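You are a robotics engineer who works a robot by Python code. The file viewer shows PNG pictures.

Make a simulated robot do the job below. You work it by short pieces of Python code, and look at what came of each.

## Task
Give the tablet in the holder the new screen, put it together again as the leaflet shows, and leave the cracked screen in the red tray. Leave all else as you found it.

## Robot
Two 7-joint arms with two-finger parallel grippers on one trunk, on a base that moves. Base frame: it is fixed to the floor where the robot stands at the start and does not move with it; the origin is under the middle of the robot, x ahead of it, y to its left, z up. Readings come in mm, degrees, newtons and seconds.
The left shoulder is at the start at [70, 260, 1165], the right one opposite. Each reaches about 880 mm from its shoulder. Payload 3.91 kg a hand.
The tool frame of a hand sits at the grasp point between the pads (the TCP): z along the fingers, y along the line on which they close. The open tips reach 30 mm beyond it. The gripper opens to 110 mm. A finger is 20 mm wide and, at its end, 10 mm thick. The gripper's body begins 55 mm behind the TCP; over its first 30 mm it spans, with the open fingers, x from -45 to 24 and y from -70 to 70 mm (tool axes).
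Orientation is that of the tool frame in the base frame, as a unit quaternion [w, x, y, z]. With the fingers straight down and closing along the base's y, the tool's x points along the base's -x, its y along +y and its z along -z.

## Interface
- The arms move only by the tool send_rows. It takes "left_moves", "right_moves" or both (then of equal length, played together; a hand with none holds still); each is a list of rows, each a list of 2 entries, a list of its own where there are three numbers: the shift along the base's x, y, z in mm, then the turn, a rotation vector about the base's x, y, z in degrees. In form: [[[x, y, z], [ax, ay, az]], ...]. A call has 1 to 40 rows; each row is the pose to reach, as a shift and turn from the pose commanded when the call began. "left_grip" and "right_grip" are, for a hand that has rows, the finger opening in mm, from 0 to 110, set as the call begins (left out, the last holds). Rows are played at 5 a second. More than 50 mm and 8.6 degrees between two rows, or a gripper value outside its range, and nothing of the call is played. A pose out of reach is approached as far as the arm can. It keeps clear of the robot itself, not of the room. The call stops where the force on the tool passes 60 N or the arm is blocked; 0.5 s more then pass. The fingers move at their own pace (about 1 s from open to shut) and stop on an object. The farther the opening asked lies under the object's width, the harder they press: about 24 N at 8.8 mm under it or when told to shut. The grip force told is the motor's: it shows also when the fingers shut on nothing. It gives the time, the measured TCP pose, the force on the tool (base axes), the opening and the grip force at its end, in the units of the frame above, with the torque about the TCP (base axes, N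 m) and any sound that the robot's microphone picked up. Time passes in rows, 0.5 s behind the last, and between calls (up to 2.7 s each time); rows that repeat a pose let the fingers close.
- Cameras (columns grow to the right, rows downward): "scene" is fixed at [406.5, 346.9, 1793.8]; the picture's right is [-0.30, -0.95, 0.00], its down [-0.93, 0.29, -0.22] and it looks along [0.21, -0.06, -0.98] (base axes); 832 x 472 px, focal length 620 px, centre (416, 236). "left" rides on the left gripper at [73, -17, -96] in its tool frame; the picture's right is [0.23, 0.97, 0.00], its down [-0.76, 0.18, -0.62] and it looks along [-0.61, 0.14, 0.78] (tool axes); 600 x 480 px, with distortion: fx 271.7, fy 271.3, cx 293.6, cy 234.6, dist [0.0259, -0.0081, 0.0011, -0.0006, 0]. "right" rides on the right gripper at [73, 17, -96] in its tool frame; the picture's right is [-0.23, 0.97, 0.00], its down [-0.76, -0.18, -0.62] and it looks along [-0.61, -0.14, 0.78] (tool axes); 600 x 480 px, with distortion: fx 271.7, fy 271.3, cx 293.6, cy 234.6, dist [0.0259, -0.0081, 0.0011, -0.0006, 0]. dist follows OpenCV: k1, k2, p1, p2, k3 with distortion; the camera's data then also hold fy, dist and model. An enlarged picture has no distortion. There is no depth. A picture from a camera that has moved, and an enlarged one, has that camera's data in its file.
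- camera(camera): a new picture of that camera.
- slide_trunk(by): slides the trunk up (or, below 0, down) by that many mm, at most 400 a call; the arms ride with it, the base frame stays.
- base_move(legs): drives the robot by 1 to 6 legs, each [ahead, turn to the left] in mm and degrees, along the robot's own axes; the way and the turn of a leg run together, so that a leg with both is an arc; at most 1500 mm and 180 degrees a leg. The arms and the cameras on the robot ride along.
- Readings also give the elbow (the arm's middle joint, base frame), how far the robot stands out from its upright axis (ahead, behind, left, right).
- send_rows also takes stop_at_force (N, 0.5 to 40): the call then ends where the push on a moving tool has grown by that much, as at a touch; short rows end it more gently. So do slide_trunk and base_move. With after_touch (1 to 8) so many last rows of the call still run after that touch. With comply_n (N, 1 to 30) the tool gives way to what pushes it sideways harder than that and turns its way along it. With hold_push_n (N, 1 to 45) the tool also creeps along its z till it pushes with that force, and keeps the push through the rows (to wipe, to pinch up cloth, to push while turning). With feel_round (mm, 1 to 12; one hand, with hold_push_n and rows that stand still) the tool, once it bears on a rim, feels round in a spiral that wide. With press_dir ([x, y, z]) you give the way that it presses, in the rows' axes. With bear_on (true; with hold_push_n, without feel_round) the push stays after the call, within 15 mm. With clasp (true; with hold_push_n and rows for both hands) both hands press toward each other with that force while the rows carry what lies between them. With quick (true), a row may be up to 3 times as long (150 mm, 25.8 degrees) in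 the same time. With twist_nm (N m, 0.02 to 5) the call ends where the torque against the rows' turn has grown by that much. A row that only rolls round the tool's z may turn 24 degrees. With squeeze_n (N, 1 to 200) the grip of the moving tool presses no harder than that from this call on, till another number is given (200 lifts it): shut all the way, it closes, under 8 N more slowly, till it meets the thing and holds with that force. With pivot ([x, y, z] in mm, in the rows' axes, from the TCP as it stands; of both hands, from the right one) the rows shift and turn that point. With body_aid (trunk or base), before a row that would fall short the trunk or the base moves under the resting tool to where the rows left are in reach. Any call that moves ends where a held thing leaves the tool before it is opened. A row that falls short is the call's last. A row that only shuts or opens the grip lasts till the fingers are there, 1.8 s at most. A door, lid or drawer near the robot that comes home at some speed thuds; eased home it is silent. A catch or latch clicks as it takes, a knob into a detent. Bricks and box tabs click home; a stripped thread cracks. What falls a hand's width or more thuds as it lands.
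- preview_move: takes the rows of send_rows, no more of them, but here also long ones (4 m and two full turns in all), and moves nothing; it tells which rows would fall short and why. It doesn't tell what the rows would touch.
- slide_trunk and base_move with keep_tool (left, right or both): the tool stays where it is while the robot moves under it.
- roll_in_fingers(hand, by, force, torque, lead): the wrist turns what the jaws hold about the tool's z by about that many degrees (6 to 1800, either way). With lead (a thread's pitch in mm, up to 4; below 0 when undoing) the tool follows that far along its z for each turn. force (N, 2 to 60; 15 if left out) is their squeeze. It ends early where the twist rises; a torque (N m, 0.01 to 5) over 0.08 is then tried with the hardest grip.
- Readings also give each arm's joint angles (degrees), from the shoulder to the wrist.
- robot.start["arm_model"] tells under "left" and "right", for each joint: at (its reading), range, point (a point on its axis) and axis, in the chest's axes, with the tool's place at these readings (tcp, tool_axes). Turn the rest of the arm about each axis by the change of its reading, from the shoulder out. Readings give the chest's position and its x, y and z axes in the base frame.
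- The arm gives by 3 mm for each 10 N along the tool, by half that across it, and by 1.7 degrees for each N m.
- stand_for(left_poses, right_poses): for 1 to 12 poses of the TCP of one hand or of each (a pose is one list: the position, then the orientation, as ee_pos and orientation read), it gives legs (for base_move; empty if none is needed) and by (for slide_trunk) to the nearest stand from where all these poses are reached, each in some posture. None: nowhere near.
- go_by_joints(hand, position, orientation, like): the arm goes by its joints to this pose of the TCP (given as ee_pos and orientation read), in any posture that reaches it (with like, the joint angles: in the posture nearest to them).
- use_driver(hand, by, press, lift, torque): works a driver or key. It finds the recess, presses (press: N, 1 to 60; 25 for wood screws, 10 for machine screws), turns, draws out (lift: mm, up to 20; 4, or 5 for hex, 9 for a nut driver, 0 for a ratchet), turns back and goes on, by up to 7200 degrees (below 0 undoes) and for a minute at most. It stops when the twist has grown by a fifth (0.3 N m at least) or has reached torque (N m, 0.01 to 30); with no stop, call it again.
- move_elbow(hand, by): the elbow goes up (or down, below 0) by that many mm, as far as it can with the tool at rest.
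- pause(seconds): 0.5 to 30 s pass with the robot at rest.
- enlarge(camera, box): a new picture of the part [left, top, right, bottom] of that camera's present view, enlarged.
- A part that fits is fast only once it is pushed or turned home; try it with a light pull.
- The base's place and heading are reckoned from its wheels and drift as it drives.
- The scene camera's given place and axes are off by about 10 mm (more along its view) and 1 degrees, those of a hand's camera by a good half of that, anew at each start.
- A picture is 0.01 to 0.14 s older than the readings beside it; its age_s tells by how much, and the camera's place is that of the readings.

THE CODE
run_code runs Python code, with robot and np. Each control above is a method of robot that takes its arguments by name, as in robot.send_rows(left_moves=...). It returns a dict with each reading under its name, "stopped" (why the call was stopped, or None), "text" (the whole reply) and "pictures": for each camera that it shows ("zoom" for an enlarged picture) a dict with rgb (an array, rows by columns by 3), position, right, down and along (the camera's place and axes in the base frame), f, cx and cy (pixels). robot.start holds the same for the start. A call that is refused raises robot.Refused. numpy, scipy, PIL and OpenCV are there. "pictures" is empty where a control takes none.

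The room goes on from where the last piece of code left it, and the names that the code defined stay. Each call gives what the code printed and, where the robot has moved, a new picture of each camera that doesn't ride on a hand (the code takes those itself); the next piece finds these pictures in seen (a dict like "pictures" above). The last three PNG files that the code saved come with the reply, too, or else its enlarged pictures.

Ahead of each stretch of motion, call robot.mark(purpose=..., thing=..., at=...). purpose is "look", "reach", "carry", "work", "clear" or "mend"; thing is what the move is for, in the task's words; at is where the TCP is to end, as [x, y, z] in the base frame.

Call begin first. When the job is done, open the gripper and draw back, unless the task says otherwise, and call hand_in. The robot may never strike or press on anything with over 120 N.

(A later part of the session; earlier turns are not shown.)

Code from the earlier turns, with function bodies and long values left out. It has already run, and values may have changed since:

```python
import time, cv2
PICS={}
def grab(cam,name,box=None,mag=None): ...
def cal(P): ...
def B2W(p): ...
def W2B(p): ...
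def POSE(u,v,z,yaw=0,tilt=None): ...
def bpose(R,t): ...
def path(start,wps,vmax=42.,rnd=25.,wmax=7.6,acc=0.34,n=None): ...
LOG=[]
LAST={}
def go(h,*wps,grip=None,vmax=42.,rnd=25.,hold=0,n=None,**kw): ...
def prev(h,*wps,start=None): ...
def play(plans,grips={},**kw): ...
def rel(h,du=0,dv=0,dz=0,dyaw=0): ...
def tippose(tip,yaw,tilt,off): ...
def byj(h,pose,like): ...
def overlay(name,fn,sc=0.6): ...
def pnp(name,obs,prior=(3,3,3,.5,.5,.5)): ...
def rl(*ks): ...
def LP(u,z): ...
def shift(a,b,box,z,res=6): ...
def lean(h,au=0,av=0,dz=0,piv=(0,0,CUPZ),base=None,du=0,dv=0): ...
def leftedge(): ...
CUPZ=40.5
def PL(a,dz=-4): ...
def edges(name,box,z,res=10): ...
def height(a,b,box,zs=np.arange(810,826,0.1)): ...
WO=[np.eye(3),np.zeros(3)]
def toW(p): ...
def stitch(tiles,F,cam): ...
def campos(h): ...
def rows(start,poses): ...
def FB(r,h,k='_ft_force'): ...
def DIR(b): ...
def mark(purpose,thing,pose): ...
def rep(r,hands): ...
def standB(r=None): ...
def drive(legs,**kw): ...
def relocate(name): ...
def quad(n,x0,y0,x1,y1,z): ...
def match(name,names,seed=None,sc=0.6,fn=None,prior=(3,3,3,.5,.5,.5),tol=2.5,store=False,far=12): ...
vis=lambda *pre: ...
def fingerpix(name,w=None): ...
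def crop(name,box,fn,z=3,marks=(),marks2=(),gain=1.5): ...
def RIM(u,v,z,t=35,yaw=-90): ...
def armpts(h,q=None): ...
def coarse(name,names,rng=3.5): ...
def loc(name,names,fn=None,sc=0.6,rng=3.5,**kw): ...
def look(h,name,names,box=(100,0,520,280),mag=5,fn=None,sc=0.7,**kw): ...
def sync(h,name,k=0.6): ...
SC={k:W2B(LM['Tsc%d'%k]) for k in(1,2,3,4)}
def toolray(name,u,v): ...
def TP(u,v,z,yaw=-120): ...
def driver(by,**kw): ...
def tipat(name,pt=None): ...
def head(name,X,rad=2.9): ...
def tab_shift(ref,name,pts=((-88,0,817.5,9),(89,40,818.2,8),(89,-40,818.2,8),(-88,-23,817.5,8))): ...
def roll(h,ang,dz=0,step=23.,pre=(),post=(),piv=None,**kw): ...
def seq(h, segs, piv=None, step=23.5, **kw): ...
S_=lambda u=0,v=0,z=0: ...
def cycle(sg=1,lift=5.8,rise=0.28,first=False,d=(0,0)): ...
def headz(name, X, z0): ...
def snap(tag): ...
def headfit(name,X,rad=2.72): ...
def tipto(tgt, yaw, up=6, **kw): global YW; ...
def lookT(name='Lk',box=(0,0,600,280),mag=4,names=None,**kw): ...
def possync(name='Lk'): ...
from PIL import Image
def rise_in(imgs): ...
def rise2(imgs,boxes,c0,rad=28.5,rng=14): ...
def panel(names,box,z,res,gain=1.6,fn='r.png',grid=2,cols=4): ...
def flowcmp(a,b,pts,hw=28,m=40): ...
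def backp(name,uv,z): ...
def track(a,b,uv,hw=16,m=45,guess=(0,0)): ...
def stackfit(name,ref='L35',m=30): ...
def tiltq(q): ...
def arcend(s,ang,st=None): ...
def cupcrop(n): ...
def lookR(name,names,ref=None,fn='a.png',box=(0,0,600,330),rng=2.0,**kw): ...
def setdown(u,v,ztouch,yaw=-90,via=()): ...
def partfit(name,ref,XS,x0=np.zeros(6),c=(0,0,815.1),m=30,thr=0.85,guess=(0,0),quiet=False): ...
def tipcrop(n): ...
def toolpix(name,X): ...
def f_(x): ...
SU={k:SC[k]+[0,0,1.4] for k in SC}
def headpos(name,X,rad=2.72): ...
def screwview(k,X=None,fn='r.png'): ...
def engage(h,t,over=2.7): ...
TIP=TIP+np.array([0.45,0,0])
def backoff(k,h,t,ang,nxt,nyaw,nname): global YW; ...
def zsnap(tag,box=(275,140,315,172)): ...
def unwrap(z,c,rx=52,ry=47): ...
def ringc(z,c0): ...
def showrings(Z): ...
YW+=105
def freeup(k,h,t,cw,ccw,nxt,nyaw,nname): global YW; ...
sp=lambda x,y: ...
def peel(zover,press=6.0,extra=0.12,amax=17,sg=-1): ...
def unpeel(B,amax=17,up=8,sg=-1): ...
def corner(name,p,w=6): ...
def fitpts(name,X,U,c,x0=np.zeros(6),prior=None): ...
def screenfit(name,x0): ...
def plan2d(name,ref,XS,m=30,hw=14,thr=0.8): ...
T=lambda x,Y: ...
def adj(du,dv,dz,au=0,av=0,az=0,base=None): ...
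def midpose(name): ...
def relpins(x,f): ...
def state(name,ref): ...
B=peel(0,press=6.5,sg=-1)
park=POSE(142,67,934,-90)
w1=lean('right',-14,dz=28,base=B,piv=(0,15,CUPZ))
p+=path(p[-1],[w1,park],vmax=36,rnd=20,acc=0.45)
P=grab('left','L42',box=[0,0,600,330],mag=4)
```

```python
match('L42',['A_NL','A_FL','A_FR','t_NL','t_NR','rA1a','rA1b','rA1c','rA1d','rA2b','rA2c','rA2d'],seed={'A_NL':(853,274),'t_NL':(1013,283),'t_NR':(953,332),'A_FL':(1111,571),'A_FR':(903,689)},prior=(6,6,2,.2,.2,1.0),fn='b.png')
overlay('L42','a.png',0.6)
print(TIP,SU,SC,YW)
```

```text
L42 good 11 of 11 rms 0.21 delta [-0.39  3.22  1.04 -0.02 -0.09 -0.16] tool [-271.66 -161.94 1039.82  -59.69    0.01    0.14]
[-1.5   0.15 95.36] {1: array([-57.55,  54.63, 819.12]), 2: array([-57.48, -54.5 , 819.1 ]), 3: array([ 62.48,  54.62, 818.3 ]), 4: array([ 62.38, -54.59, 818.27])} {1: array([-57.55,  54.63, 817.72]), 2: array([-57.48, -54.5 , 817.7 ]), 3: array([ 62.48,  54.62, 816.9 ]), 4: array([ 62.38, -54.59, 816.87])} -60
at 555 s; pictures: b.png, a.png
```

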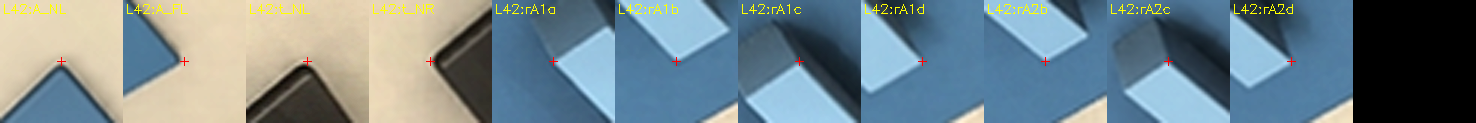

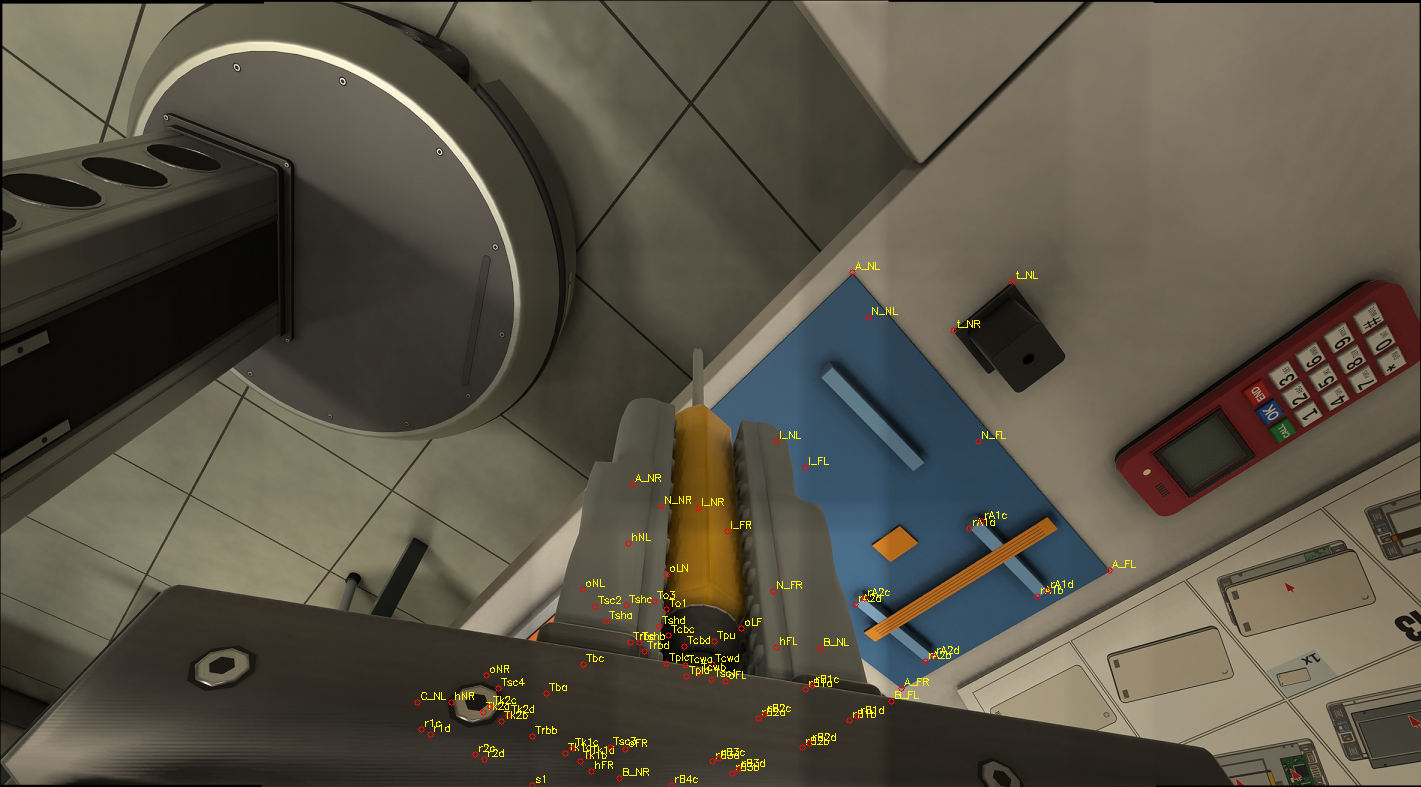

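```python
relocate('L42')
for i,(a,kw,r) in enumerate(LOG):
    if isinstance(a,list):
        angs=[x[1][2] for x in a]; 
        if max(np.abs(angs))>10 or kw:
            print(i,r['clock'],'n',len(a),'ang',round(min(angs)),round(max(angs)),'end',round(angs[-1]),kw,'Fz',r['left_ft_force'][2],'Tz',r['left_ft_torque'][2],r.get('heard'),(r['stopped'] or '')[:30],np.round(W2B(WO[0]@np.array(r['left_ee_pos'])+WO[1])[:2]))
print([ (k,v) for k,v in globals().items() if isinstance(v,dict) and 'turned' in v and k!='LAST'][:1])
```

```text
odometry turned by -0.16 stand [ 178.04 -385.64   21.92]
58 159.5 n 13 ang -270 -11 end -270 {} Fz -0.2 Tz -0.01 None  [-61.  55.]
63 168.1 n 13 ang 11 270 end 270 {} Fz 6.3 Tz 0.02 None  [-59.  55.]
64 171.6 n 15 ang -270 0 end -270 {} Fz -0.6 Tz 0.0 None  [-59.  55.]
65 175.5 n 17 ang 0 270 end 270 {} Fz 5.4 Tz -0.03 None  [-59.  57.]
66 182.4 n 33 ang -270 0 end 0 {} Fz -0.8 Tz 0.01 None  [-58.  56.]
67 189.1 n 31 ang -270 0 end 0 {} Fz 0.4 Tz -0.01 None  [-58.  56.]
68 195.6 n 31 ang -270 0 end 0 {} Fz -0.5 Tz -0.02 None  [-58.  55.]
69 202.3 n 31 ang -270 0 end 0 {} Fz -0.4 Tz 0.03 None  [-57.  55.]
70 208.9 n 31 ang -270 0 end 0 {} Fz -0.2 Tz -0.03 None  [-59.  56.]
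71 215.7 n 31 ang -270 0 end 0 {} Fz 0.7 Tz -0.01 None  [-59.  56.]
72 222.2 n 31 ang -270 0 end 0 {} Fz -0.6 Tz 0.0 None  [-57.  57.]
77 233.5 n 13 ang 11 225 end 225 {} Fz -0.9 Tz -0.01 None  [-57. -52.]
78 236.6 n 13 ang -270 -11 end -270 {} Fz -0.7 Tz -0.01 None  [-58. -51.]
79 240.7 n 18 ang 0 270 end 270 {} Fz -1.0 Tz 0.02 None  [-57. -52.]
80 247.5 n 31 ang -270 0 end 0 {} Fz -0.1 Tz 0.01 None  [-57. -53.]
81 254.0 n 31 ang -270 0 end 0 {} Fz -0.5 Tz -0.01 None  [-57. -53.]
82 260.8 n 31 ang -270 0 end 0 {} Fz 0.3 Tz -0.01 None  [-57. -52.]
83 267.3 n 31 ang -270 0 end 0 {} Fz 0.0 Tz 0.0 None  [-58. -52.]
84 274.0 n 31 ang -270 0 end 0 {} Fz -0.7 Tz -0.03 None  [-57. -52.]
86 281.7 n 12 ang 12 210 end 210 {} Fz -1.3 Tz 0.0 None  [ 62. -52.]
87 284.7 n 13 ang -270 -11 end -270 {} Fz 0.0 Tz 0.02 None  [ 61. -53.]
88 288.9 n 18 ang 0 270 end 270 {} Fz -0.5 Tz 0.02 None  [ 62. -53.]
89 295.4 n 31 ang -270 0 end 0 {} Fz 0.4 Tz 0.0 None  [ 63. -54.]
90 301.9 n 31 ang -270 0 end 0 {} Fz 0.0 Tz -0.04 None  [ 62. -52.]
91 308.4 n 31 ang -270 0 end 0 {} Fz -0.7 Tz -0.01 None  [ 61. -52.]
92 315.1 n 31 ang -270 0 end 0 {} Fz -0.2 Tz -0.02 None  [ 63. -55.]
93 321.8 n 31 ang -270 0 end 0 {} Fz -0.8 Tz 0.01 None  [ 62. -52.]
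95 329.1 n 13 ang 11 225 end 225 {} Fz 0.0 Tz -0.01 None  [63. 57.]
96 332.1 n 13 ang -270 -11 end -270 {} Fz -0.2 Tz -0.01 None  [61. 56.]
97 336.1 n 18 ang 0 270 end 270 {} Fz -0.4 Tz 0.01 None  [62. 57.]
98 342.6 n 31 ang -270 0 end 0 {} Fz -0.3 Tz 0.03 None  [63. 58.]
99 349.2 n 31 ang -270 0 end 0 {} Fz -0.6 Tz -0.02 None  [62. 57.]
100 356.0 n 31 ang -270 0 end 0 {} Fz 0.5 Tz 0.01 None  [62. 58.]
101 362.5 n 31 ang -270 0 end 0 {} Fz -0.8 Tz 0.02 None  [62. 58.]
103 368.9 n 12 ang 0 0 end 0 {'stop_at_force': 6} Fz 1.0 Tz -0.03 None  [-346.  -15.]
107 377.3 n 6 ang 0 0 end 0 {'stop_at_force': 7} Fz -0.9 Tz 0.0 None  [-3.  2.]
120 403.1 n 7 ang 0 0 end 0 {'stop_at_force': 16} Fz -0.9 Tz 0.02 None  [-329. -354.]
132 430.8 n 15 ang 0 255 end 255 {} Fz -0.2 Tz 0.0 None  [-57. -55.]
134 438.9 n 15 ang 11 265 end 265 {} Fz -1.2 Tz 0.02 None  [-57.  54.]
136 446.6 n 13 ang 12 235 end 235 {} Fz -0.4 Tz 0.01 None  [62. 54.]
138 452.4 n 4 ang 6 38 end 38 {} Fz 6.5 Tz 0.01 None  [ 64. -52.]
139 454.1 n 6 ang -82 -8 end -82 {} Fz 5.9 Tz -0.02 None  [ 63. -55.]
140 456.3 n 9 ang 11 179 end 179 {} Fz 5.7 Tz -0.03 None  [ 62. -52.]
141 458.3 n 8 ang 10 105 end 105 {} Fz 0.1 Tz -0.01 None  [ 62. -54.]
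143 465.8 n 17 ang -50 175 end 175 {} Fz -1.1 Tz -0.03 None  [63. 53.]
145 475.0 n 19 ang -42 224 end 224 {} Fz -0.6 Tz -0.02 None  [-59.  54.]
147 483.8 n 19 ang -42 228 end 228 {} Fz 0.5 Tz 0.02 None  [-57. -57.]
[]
at 555 s; pictures: none, as the robot has not moved
```

```python
OFF=np.array([-0.4,-0.7,0])
X=SU[2]+OFF; tg=TP(X[0],X[1],X[2]+3.2,-60); via=TP(X[0]-4,X[1]-2,X[2]+28,-60)
prev('left',via,tg)
mark('reach','screw (near left)',tg)
r=go('left',via,tg,rnd=22,acc=0.3) if False else go('left',via,tg,rnd=22)
YW=-60
print(r['left_joint angles'],r["left joints allow a turn about the tool's z of"] if "left joints allow a turn about the tool's z of" in r else '')
lookT(fn='a.png'); h,t=screwview(2)
```

```text
every row is in reach
left at [-58.57 -55.4  918.62 -60.29  -0.16   0.14] cmd [-59.1  -56.09 917.66 -60.     0.     0.  ] F [-0.8 -0.2 -0.1] T [-0.01 -0.    0.  ] w 13.5 gf 24.5
  t 557.4 stopped:  []
[113.4, 9.6, -117.5, 125.4, -58.3, 6.2, 119.8] [290.0, -50.0]
Lk good 13 of 15 rms 0.73 delta [-0.31  0.6  -0.94 -0.02 -0.12  0.12] tool [-58.78 -54.72 917.78 -60.17  -0.18   0.02]
tip [-57.58 -54.15 822.42]
head [-57.51 -54.32] 103.4
head - tip [ 0.08 -0.17 -3.32]
at 557 s; pictures: scene, a.png, r.png
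```

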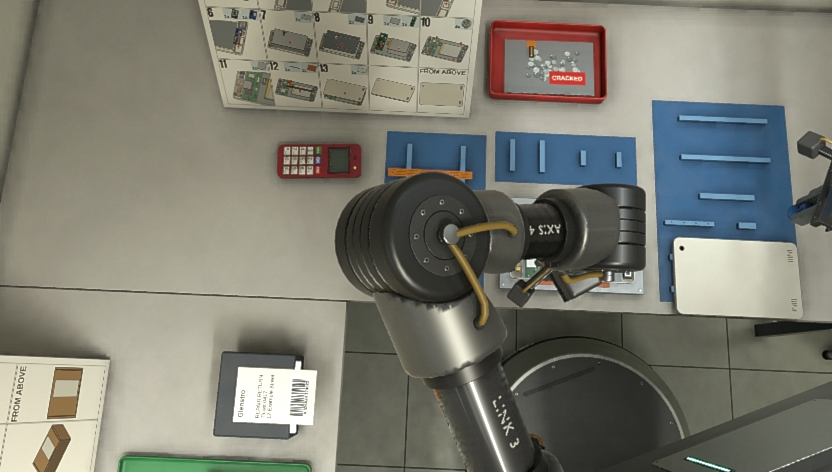

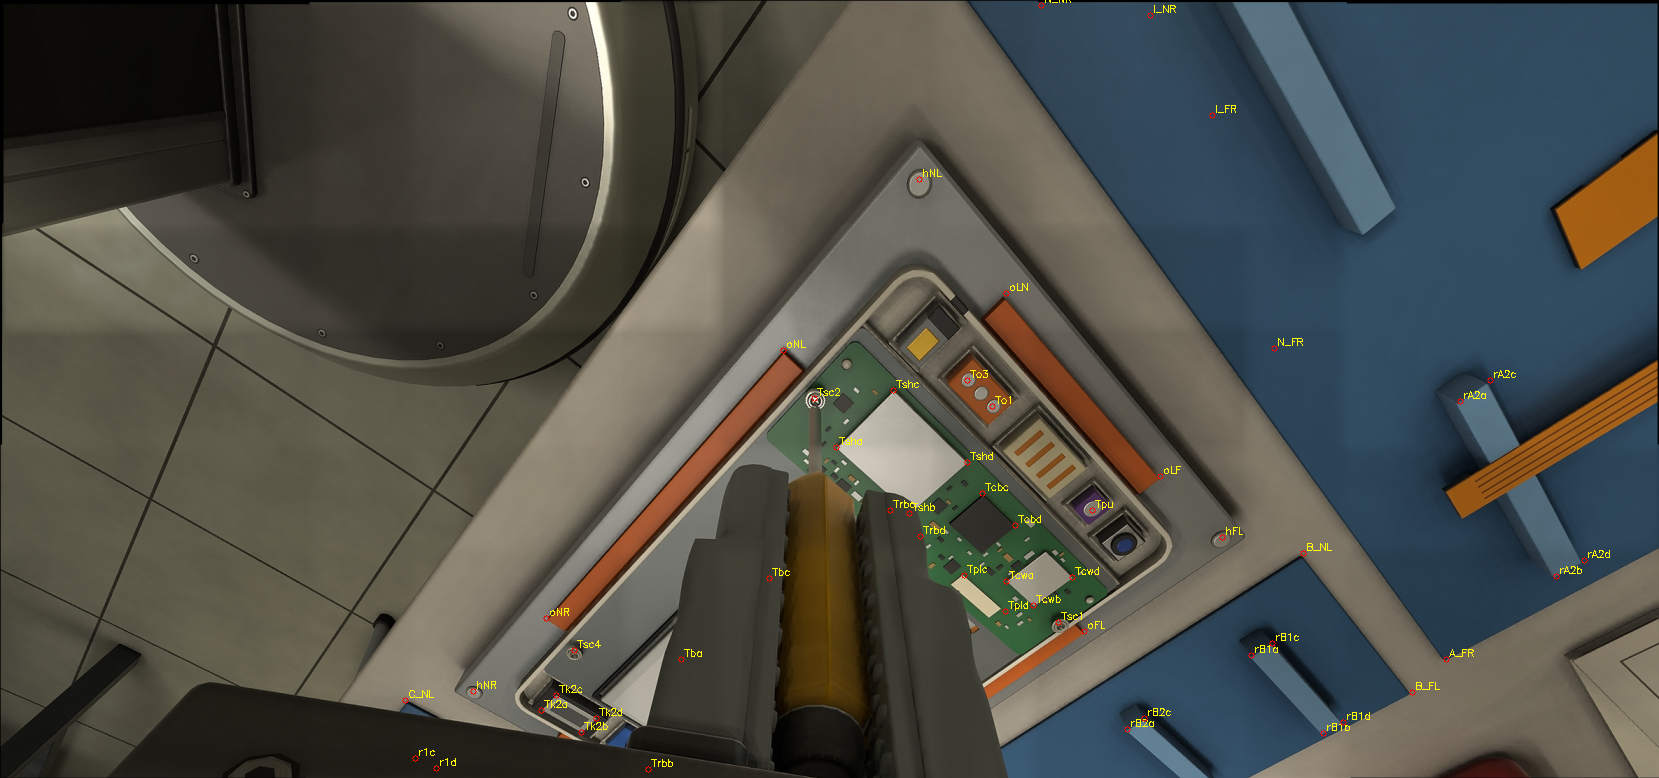

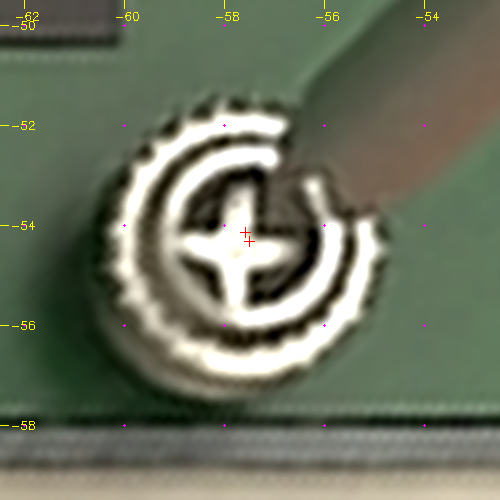

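```python
mark('work','screw (near left)',rel('left',0,0,-7))
r=engage(h,t,2.9)
Z=[zsnap('in')]; Image.fromarray(Z[0]).save('a.png')
```

```text
left at [-60.19 -56.64 911.64 -60.17  -0.13   0.27] cmd [-58.73 -55.21 909.96 -60.     0.     0.  ] F [-0.5 -0.6  3.6] T [-0.07  0.04 -0.02] w 13.5 gf 23.9
  t 558.5 stopped:  []
Lk good 13 of 14 rms 0.74 delta [ 0.97  1.69  0.09 -0.01 -0.18 -0.  ] tool [-58.91 -54.97 911.88 -60.18  -0.14   0.09]
tip [-57.83 -54.32 816.52]
depth 2.58 off [-0.32  0.01]
at 559 s; pictures: scene, a.png
```

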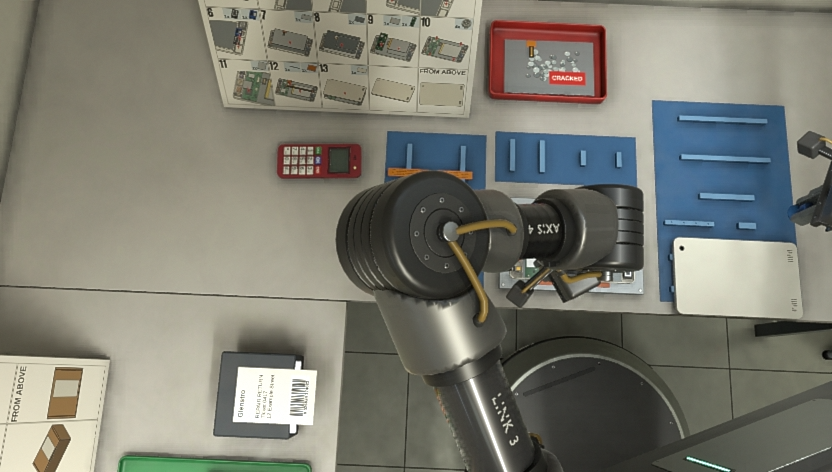

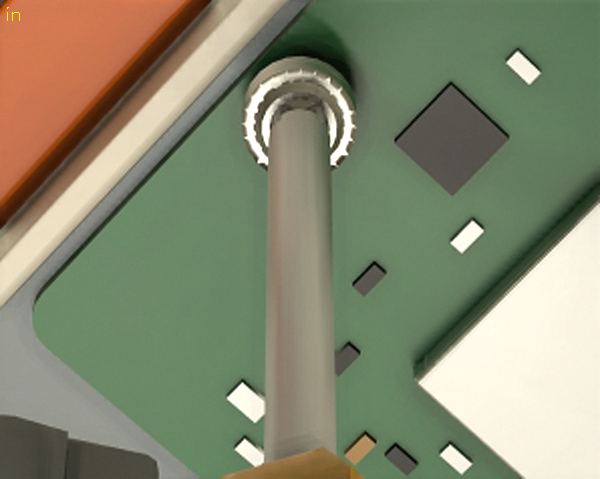

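```python
LIFT=5.9
def stroke(first=None,ang=-270,back=270,d=(0,0)):
    # set the bit in, turn clockwise, draw it out and turn back
    s=[S_(d[0],d[1],-first)] if first is not None else [S_(d[0],d[1],-LIFT*.4),S_(z=-LIFT*.35),S_(z=-LIFT*.25)]
    s+=[('r',ang,0.28*ang/270),S_(z=LIFT*.5),S_(z=LIFT*.5),('r',back,0)]
    return seq('left',s)
def headz(k,ref):
    # height of a head from its place along the view, the picture being taken with the bit hovering
    lookT(); h=headpos('Lk',SU[k]); C=W2B(cal(PICS['Lk'])['position']); w=h[:2]-C[:2]; L=np.linalg.norm(w); w/=L
    dz=((h-ref)[:2]@w)*(C[2]-h[2])/L; print('head sank',round(-dz,2),'side',round(float(np.cross(w,(h-ref)[:2])),2),'tip-head',(tipat('Lk')-ref).round(2)); return h
H0={2:h.copy()}
r=stroke(first=1.2); headz(2,H0[2]); Z.append(zsnap('1'))
Image.fromarray(np.hstack(Z)).save('a.png')
```

```text
left at [-59.51 -55.58 914.93 -60.27  -0.19  -0.1 ] cmd [-58.73 -55.21 914.38 -60.     0.     0.  ] F [0.3 1.  0.1] T [ 0.02 -0.    0.  ] w 13.5 gf 24.4
  t 564.9 stopped:  []
Lk good 14 of 15 rms 0.69 delta [ 0.32  0.74 -0.96 -0.03 -0.1  -0.09] tool [-58.95 -54.96 914.04 -60.36  -0.22  -0.2 ]
tip [-57.39 -54.44 818.68]
head [-57.61 -54.35] 97.4
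head sank 0.25 side 0.05 tip-head [ 0.11 -0.12 -0.42]
at 565 s; pictures: scene, a.png
```

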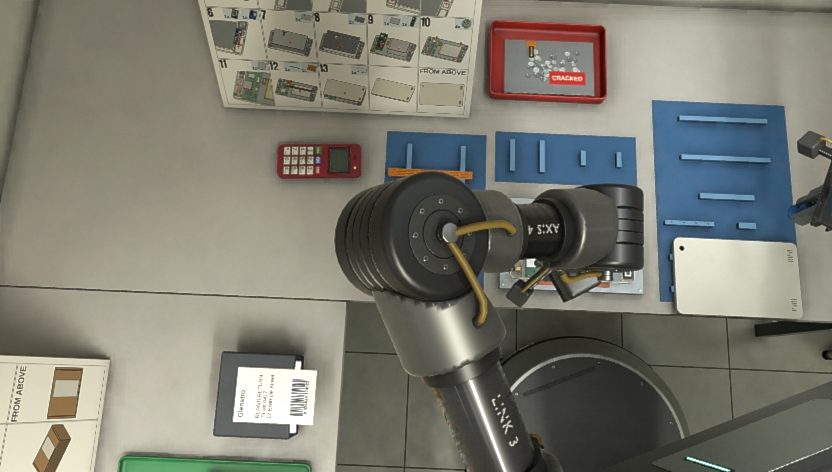

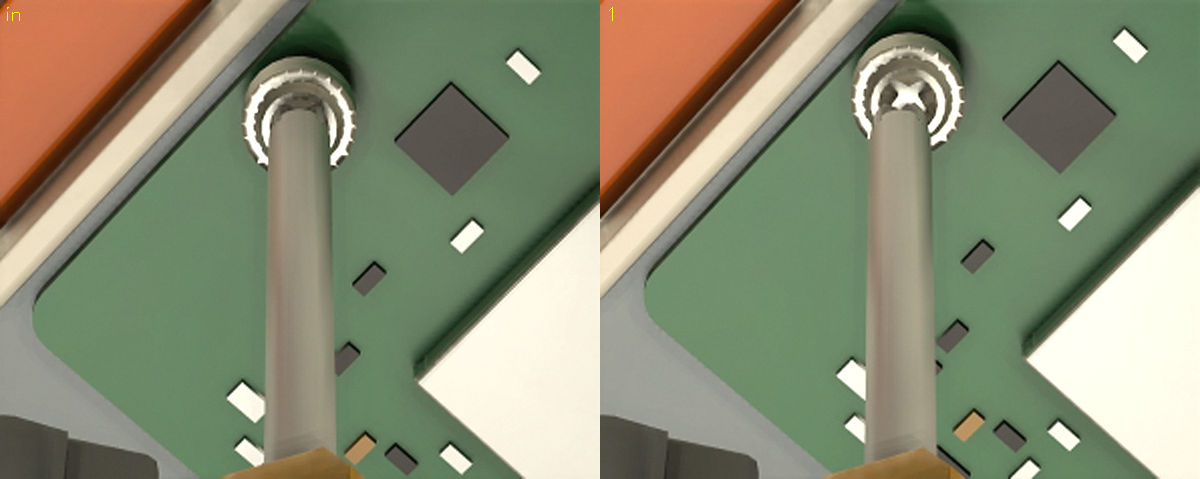

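```python
Z=[Z[-1]]
for i in (2,3):
    r=stroke(); headz(2,H0[2]); Z.append(zsnap(str(i)))
Image.fromarray(np.hstack([z[:300,150:550] for z in Z])).save('a.png')
```

```text
left at [-59.53 -55.65 914.11 -59.97  -0.01   0.08] cmd [-58.73 -55.21 914.1  -60.     0.     0.  ] F [ 0.1  0.1 -0.7] T [0.03 0.02 0.  ] w 13.5 gf 24.2
  t 571.5 stopped:  []
Lk good 14 of 15 rms 0.69 delta [-0.    0.44 -0.14 -0.02 -0.11 -0.09] tool [-59.26 -55.33 914.06 -60.06  -0.04  -0.04]
tip [-57.97 -54.51 818.7 ]
head [-57.69 -54.49] 102.6
head sank 0.64 side 0.0 tip-head [-0.47 -0.18 -0.4 ]
left at [-60.28 -54.97 911.77 -60.     0.05   0.3 ] cmd [-58.73 -55.21 913.82 -60.     0.     0.  ] F [-0.7  0.3 -0.6] T [ 0.   -0.01  0.  ] w 13.5 gf 24.2
  t 578.2 stopped:  []
Lk good 14 of 14 rms 0.98 delta [ 0.56  0.25  1.19  0.01 -0.19 -0.08] tool [-59.33 -54.79 913.15 -60.09   0.06   0.1 ]
tip [-58.27 -53.8  817.78]
head [-57.84 -54.56] 93.1
head sank 1.03 side 0.05 tip-head [-0.76  0.52 -1.32]
at 578 s; pictures: scene, a.png
```

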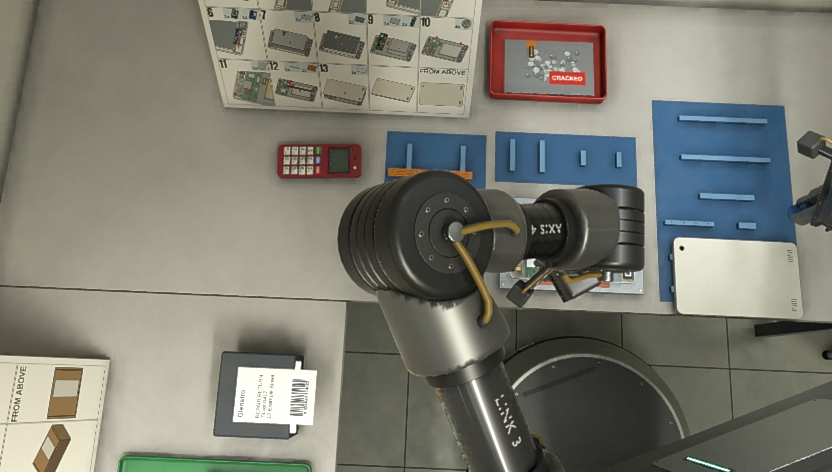

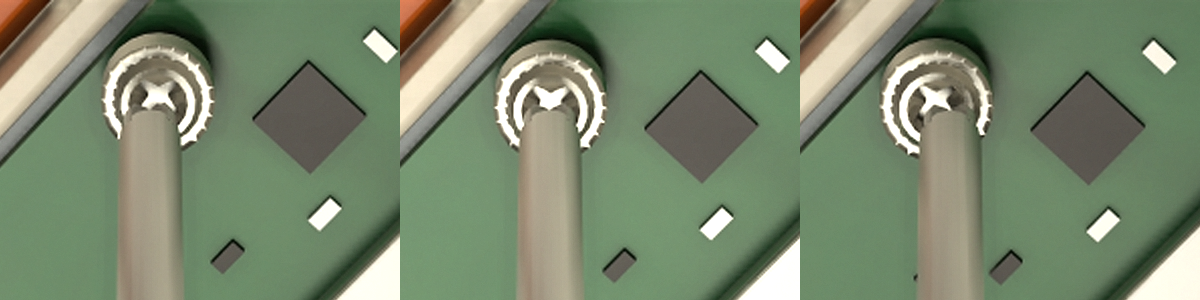

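```python
def tight(d=(0,0),ang=-270,step=15,tw=0.06,down=None,extra=0):
    D=(LIFT if down is None else down)+extra
    s=[S_(d[0],d[1],-D*.25),S_(z=-D*.4),S_(z=-D*.35),('r',ang,0.28*ang/270,step)]
    y0=bpose(*campos('left'))[3]; r=seq('left',s,twist_nm=tw); y1=bpose(*campos('left'))[3]
    a=-((y0-y1)%360); print('turned',round(a,1)); return a
d=-(tipat('Lk')-H0[2])[:2]*0.75
a=tight(d)
print(LAST['text'])
Image.fromarray(zsnap('4')).save('a.png')
```

```text
left at [-55.01 -54.97 911.06  30.16  -0.06   0.13] cmd [-56.05 -55.94 907.64  30.     0.     0.  ] F [-0.4 -0.   7.5] T [0.03 0.1  0.  ] w 13.5 gf 24.3
  t 583.0 stopped:  []
turned -269.8
clock: 583.0
left_ee_pos: [497.5, 115.8, 911.9]
left_orientation: [0.0, -0.094, 0.996, 0.001]
left_ft_force: [0.1, 0.4, 7.5]
left_ft_torque: [0.09, -0.06, 0.0]
left_grip_width: 13.5
left_gripper_force: 24.3
left_joint angles: [119.0, 4.7, -127.5, 125.6, -46.4, 5.9, -148.6]
left_elbow: [504.2, 292.7, 1335.6]
right_ee_pos: [466.3, -272.4, 935.0]
right_orientation: [-0.003, 0.914, 0.405, -0.006]
right_ft_force: [-0.1, -0.4, 0.2]
right_ft_torque: [0.0, -0.01, -0.01]
right_grip_width: 16.7
right_gripper_force: 24.1
right_joint angles: [131.6, 35.2, -146.5, 143.8, -47.0, 0.2, -43.8]
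right_elbow: [452.0, -441.1, 1362.2]
left joints allow a turn about the tool's z of: [20.0, -320.0]
trunk travel left (down, up): [-678.0, 262.0]
robot x, y, heading: [108.0, 3.7, 2.6]
stands out: [482.0, 284.0, 349.0, 544.0]
chest position: [105.1, 5.5, 1168.8]
chest axes: [[0.9989, 0.046, 0.0004], [-0.046, 0.9989, 0.0001], [-0.0004, -0.0001, 1.0]]
at 583 s; pictures: scene, a.png
```

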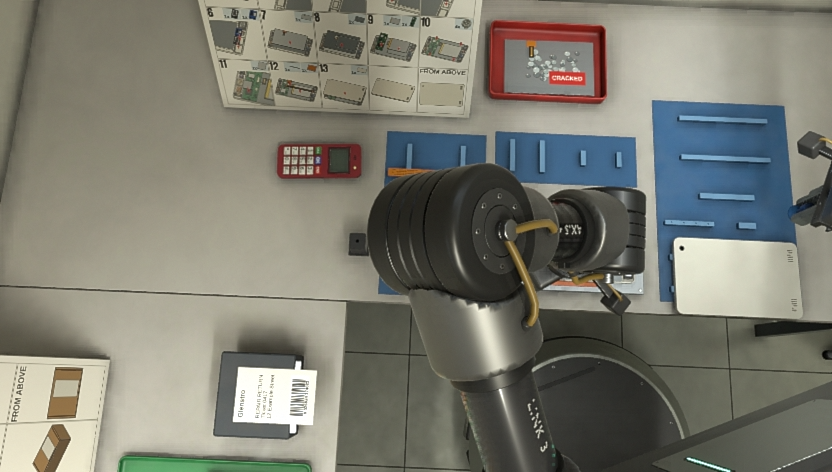

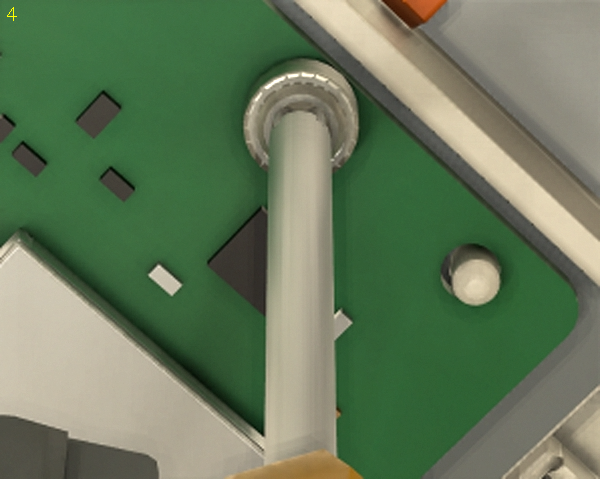

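```python
lookT()
def back(ang=270,lift=None):
    L=LIFT if lift is None else lift
    return seq('left',[S_(z=L*.5),S_(z=L*.5),('r',ang,0)])
r=back(); headz(2,H0[2]); Z.append(zsnap('4'))
Image.fromarray(np.hstack([z[:300,150:550] for z in Z])).save('a.png')
```

```text
Lk good 10 of 13 rms 1.24 delta [-1.96 -1.08  0.32 -0.06 -0.06 -0.1 ] tool [-56.77 -56.06 911.27  30.06  -0.11   0.07]
tip [-57.77 -55.02 815.91]
left at [-58.95 -56.4  913.49 -60.34  -0.12   0.1 ] cmd [-58.16 -55.6  913.54 -60.     0.     0.  ] F [ 0.3  0.2 -1.3] T [-0.01 -0.   -0.02] w 13.5 gf 24.7
  t 586.4 stopped:  []
Lk good 14 of 15 rms 0.69 delta [ 0.16  1.    0.37  0.01 -0.1   0.  ] tool [-58.63 -55.39 913.96 -60.34  -0.12   0.01]
tip [-57.41 -54.71 818.59]
head [-57.91 -54.62] 96.5
head sank 1.3 side 0.05 tip-head [ 0.09 -0.38 -0.51]
at 586 s; pictures: scene, a.png
```

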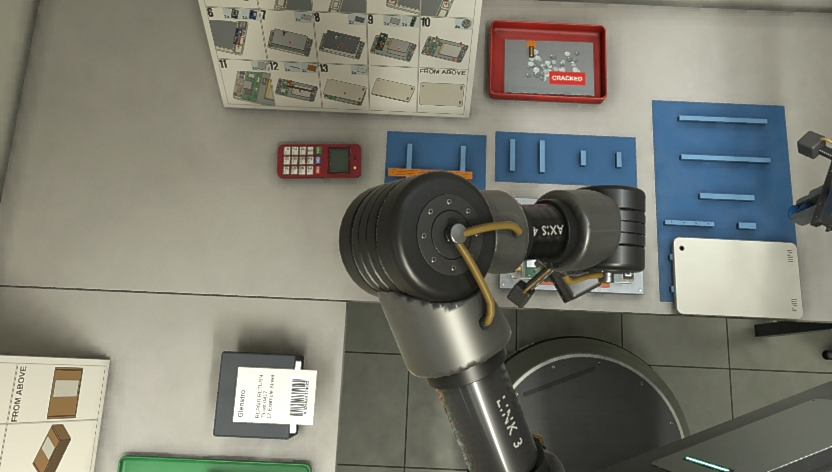

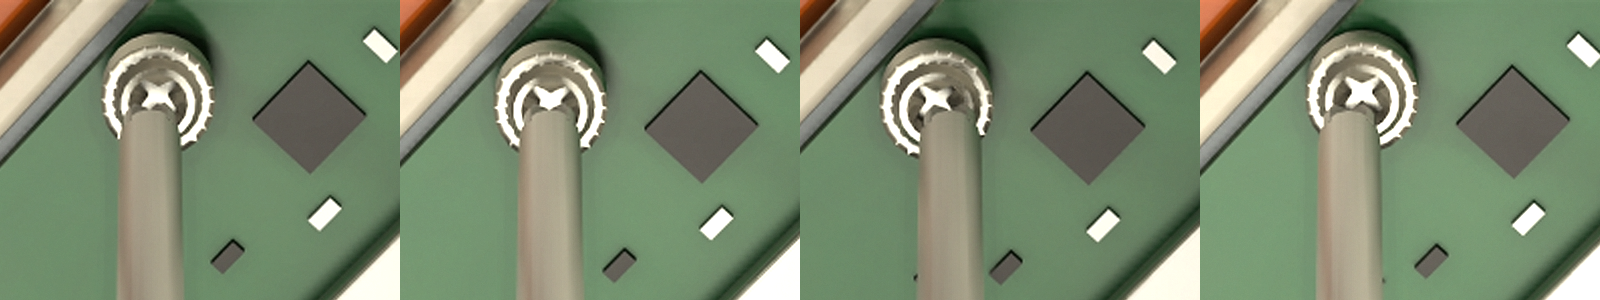

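```python
d=-(tipat('Lk')-H0[2])[:2]*0.6
a=tight(d,step=9,extra=0.5)
print(LAST['stopped'],LAST['left_ft_torque'],LAST.get('heard'))
lookT()
Image.fromarray(zsnap('5')).save('a.png')
```

```text
left at [-55.99 -55.16 910.04  30.11   0.15   0.11] cmd [-56.11 -55.71 906.86  30.     0.     0.  ] F [-0.5  0.   7.7] T [-0.01  0.05  0.02] w 13.5 gf 23.7
  t 593.7 stopped:  []
turned -269.6
None [0.05, -0.01, 0.02] pop
Lk good 11 of 13 rms 1.42 delta [-1.52 -1.06  0.82 -0.07 -0.14 -0.23] tool [-57.06 -56.13 910.67  29.88   0.08  -0.03]
tip [-57.89 -54.77 815.31]
at 594 s; pictures: scene, a.png
```

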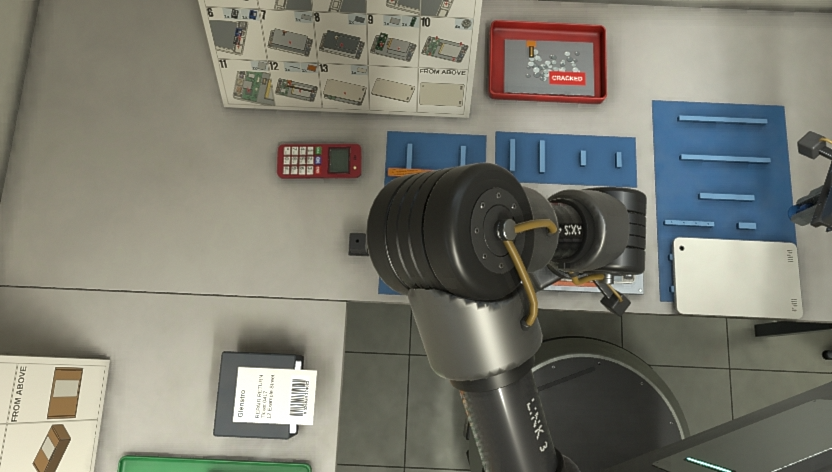

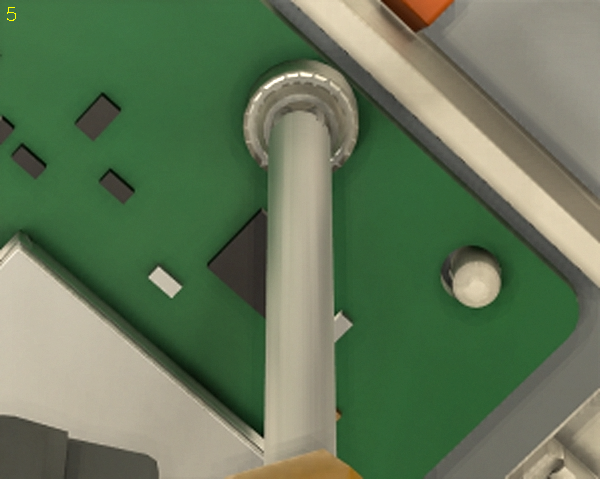

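```python
r=robot.camera(camera='left'); print([k for k in r if k!='pictures']); print(r['text'][:600])
z=robot.enlarge(camera='left',box=[283,138,307,157])['pictures']['zoom']['rgb']; Image.fromarray(np.clip(z*1.5,0,255).astype(np.uint8)).save('a.png')
h5=headpos('Lk',SU[2]); C=W2B(cal(PICS['Lk'])['position']); w=h5[:2]-C[:2]; L=np.linalg.norm(w); w/=L; print('sank',-((h5-H0[2])[:2]@w)*(C[2]-h5[2])/L)
```

```text
['stopped', 'text', 'taken']
taken
head [-57.64 -54.92] 62.8
sank 0.8782248808839964
at 594 s; pictures: a.png
```

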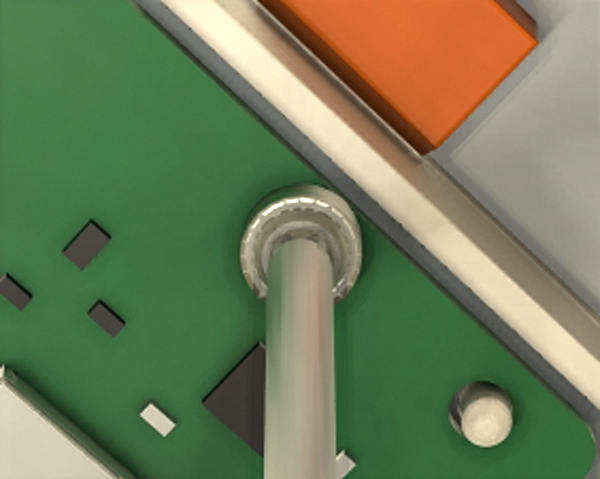

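```python
r=back(); headz(2,H0[2]); Z.append(zsnap('5'))
Image.fromarray(np.hstack([z[:300,150:550] for z in Z[-3:]])).save('a.png')
def headrel(imgs,boxes,hb):
    g0=cv2.cvtColor(imgs[0],cv2.COLOR_RGB2GRAY).astype(np.float32)
    def tm(g,b,m=24):
        x0,y0,x1,y1=b; T=g0[y0:y1,x0:x1]; S=g[max(0,y0-m):y1+m,max(0,x0-m):min(g.shape[1],x1+m)]
        R=cv2.matchTemplate(cv2.resize(S,None,fx=5,fy=5,interpolation=cv2.INTER_CUBIC),cv2.resize(T,None,fx=5,fy=5,interpolation=cv2.INTER_CUBIC),cv2.TM_CCOEFF_NORMED); _,v,_,l=cv2.minMaxLoc(R)
        return np.array([l[0]/5+max(0,x0-m)-x0,l[1]/5+max(0,y0-m)-y0]),v
    for im in imgs:
        g=cv2.cvtColor(im,cv2.COLOR_RGB2GRAY).astype(np.float32); s=[tm(g,b)[0] for b in boxes]; hd,v=tm(g,hb)
        print(np.round(s,1).tolist(),'head',hd.round(1),round(v,2),'rel',(hd-np.mean(s,0)).round(1))
headrel(Z,[(395,50,525,180),(505,22,555,70)],(245,26,372,100))
```

```text
left at [-58.72 -56.23 912.54 -60.28  -0.    -0.05] cmd [-58.21 -55.37 912.76 -60.     0.     0.  ] F [ 0.8  0.6 -0.8] T [ 0.03 -0.01 -0.03] w 13.5 gf 24.1
  t 597.2 stopped:  []
Lk good 13 of 15 rms 0.72 delta [-1.04  0.35 -0.23 -0.04 -0.13 -0.11] tool [-59.45 -56.07 912.39 -60.39  -0.05  -0.18]
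tip [-57.92 -55.27 817.04]
head [-57.92 -54.76] 95.5
head sank 1.52 side -0.05 tip-head [-0.42 -0.95 -2.06]
[[0.0, 0.0], [0.0, 0.0]] head [0. 0.] 1.0 rel [0. 0.]
[[-8.0, 9.8], [-7.8, 10.2]] head [-7.4  6.8] 0.95 rel [ 0.5 -3.2]
[[-21.4, 10.8], [-21.0, 11.2]] head [-21.6   5.6] 0.85 rel [-0.4 -5.4]
[[3.8, 4.8], [3.8, 4.8]] head [ 3.8 -2.4] 0.92 rel [ 0.  -7.2]
[[-3.0, 24.0], [-2.6, 24.0]] head [ 4.2 22. ] 0.76 rel [ 7. -2.]
at 597 s; pictures: scene, a.png
```

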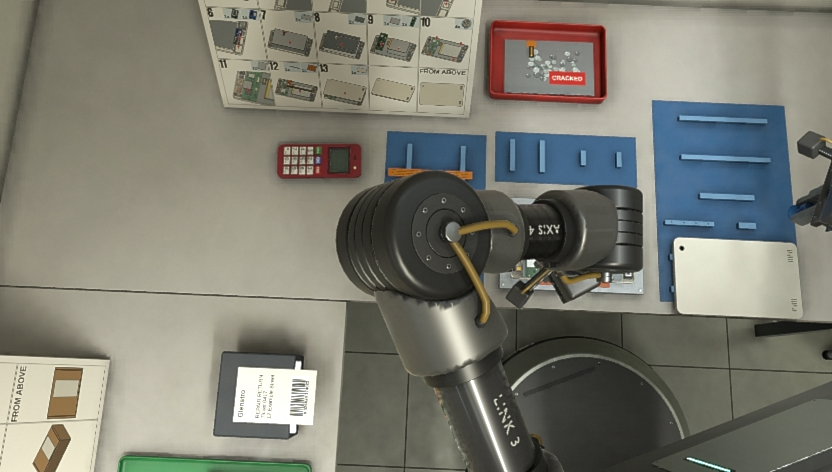

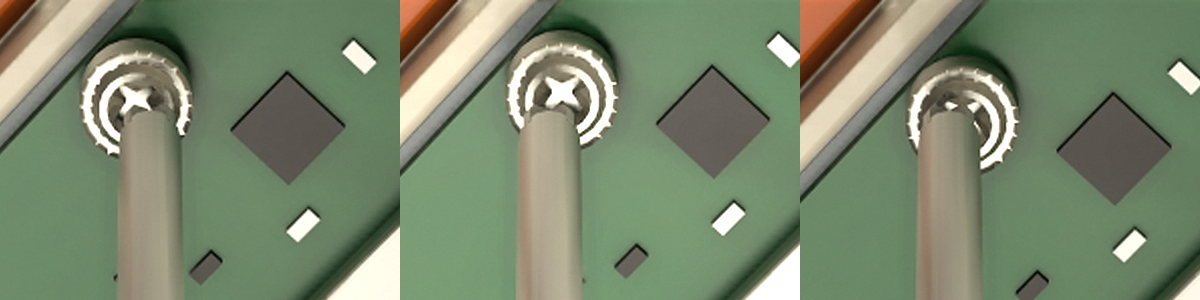

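```python
def headrel(imgs,boxes,hb,m=40):
    g0=cv2.cvtColor(imgs[0],cv2.COLOR_RGB2GRAY).astype(np.float32); out=[]
    def tm(g,b):
        x0,y0,x1,y1=b; T=g0[y0:y1,x0:x1]; S=g[max(0,y0-m):y1+m,max(0,x0-m):min(g.shape[1],x1+m)]
        R=cv2.matchTemplate(cv2.resize(S,None,fx=5,fy=5,interpolation=cv2.INTER_CUBIC),cv2.resize(T,None,fx=5,fy=5,interpolation=cv2.INTER_CUBIC),cv2.TM_CCOEFF_NORMED); _,v,_,l=cv2.minMaxLoc(R)
        return np.array([l[0]/5+max(0,x0-m)-x0,l[1]/5+max(0,y0-m)-y0]),v
    for im in imgs:
        g=cv2.cvtColor(im,cv2.COLOR_RGB2GRAY).astype(np.float32); s=[tm(g,b)[0] for b in boxes]; hd,v=tm(g,hb); out.append(hd)
        print(np.round(s,1).tolist(),'head',hd.round(1),round(v,2),'rel',(hd-np.mean(s,0)).round(1))
    return out
o=headrel(Z,[(395,50,525,180),(505,22,555,70)],(245,26,372,92))
ims=[cv2.warpAffine(z,np.array([[4,0,-4*(235+s[0])],[0,4,-4*(5+s[1])]],float),(600,660),flags=cv2.INTER_CUBIC) for z,s in zip(Z[-3:],o[-3:])]
Image.fromarray(np.hstack(ims)).save('a.png')
```

```text
[[0.0, 0.0], [0.0, 0.0]] head [0. 0.] 1.0 rel [0. 0.]
[[-8.0, 9.8], [-7.8, 10.2]] head [-7.4  6.8] 0.95 rel [ 0.5 -3.2]
[[-21.4, 10.8], [-21.0, 11.2]] head [-21.8   5.8] 0.84 rel [-0.6 -5.2]
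[[3.8, 4.8], [3.8, 4.8]] head [ 3.8 -2.4] 0.9 rel [ 0.  -7.2]
[[4.8, 31.6], [5.0, 31.8]] head [ 4.2 22.2] 0.79 rel [-0.7 -9.5]
at 597 s; pictures: a.png
```

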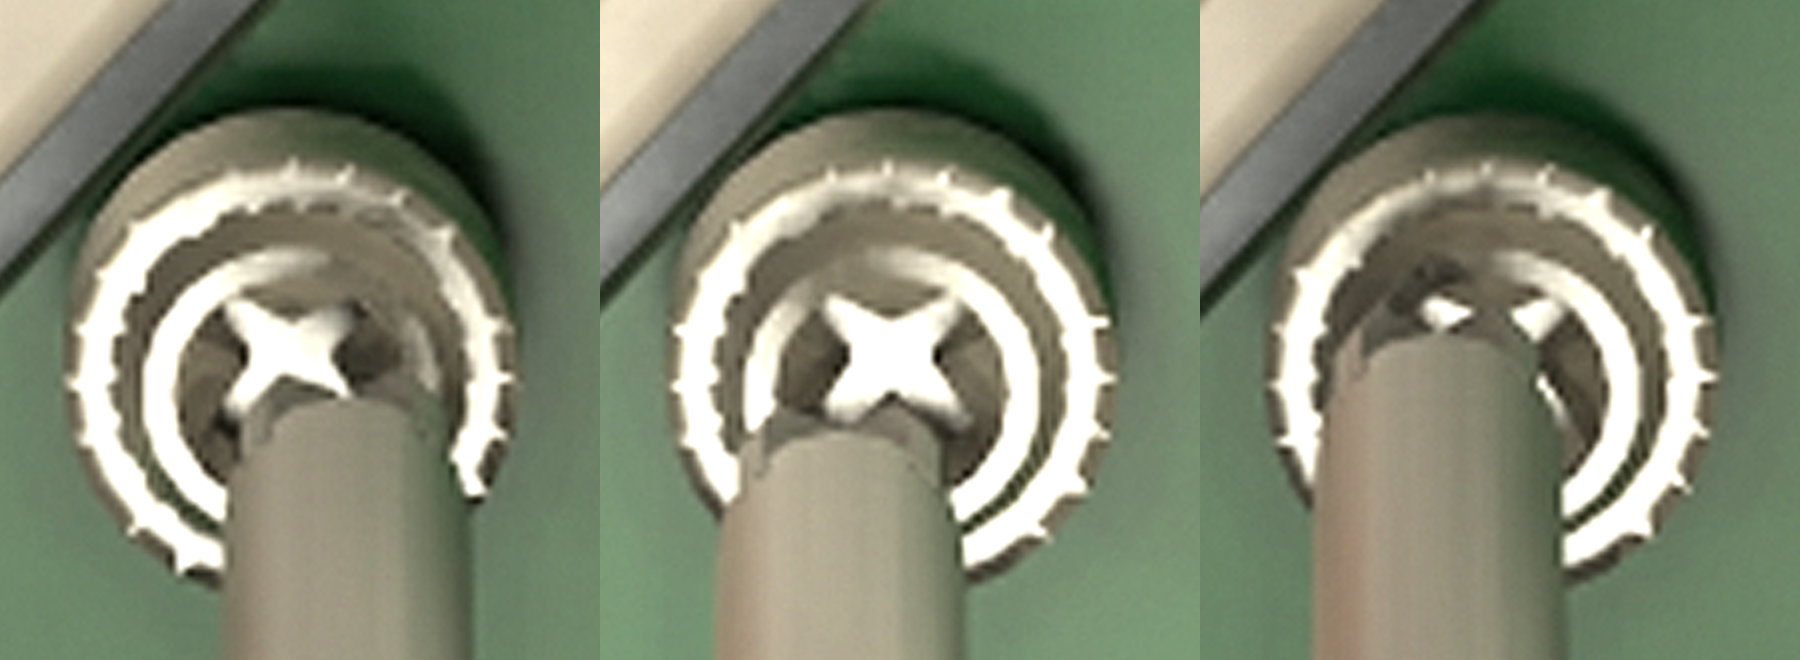

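```python
d=-(tipat('Lk')-H0[2])[:2]*0.7
LAST.pop('heard',None)
a=tight(d,step=8.5,tw=0.035,extra=0.2)
print(LAST['stopped'],LAST['left_ft_torque'],LAST.get('heard'))
lookT()
Image.fromarray(zsnap('6')).save('a.png')
```

```text
left at [-55.86 -51.32 909.41 132.59  -0.31   0.37] cmd [-55.86 -51.32 909.41 132.59  -0.31   0.37] F [-0.3 -0.4  0.5] T [-0.04  0.04  0.01] w 13.5 gf 24.2
  t 605.5 stopped: stopped in row 24 (left hand): the torque grew by the amount asked; the commanded pose is now the measured one []
turned -167.1
stopped in row 24 (left hand): the torque grew by the amount asked; the commanded pose is now the measured one [0.05, 0.02, 0.01] None
Lk good 10 of 11 rms 1.02 delta [-0.31 -1.63  0.69 -0.   -0.03 -0.12] tool [-56.26 -52.86 910.08 132.47  -0.31   0.34]
tip [-57.84 -54.51 814.73]
at 606 s; pictures: scene, a.png
```

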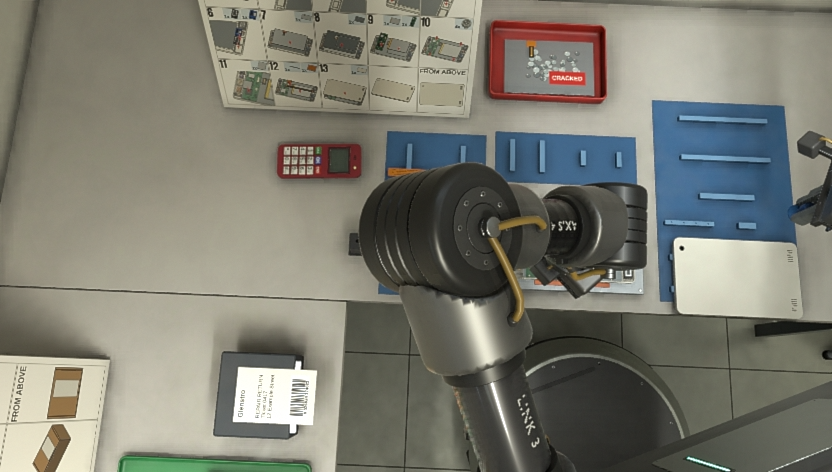

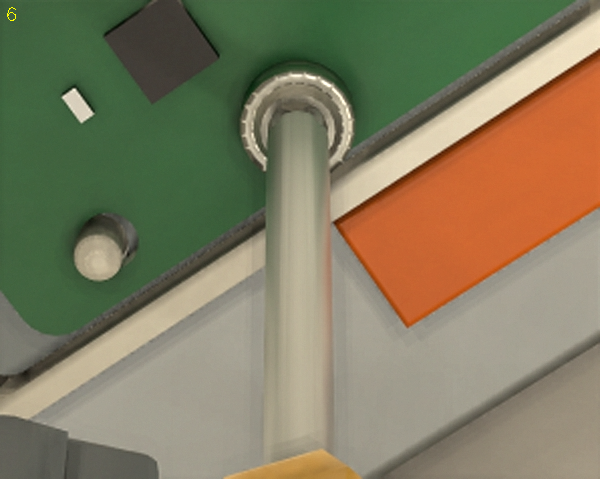

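```python
y0=bpose(*campos('left'))[3]
r=seq('left',[S_(z=-1.7),S_(z=-1.7),('r',-50,-0.05,5)],twist_nm=0.06)
print('turned',((bpose(*campos('left'))[3]-y0+180)%360-180).round(1),r['left_ft_torque'],r.get('heard'))
lookT(); Image.fromarray(zsnap('7')).save('a.png')
```

```text
left at [-53.76 -53.11 910.15  83.04  -0.11   0.57] cmd [-55.36 -52.49 905.96  82.59   0.09   0.48] F [-0.3 -0.9  8.7] T [-0.06  0.1   0.04] w 13.5 gf 23.9
  t 610.4 stopped:  []
turned -49.6 [0.11, 0.02, 0.04] None
Lk good 11 of 12 rms 0.94 delta [-2.16 -1.22 -0.35 -0.   -0.04 -0.08] tool [-55.86 -54.24 909.75  82.96  -0.11   0.53]
tip [-58.25 -54.39 814.41]
at 610 s; pictures: scene, a.png
```

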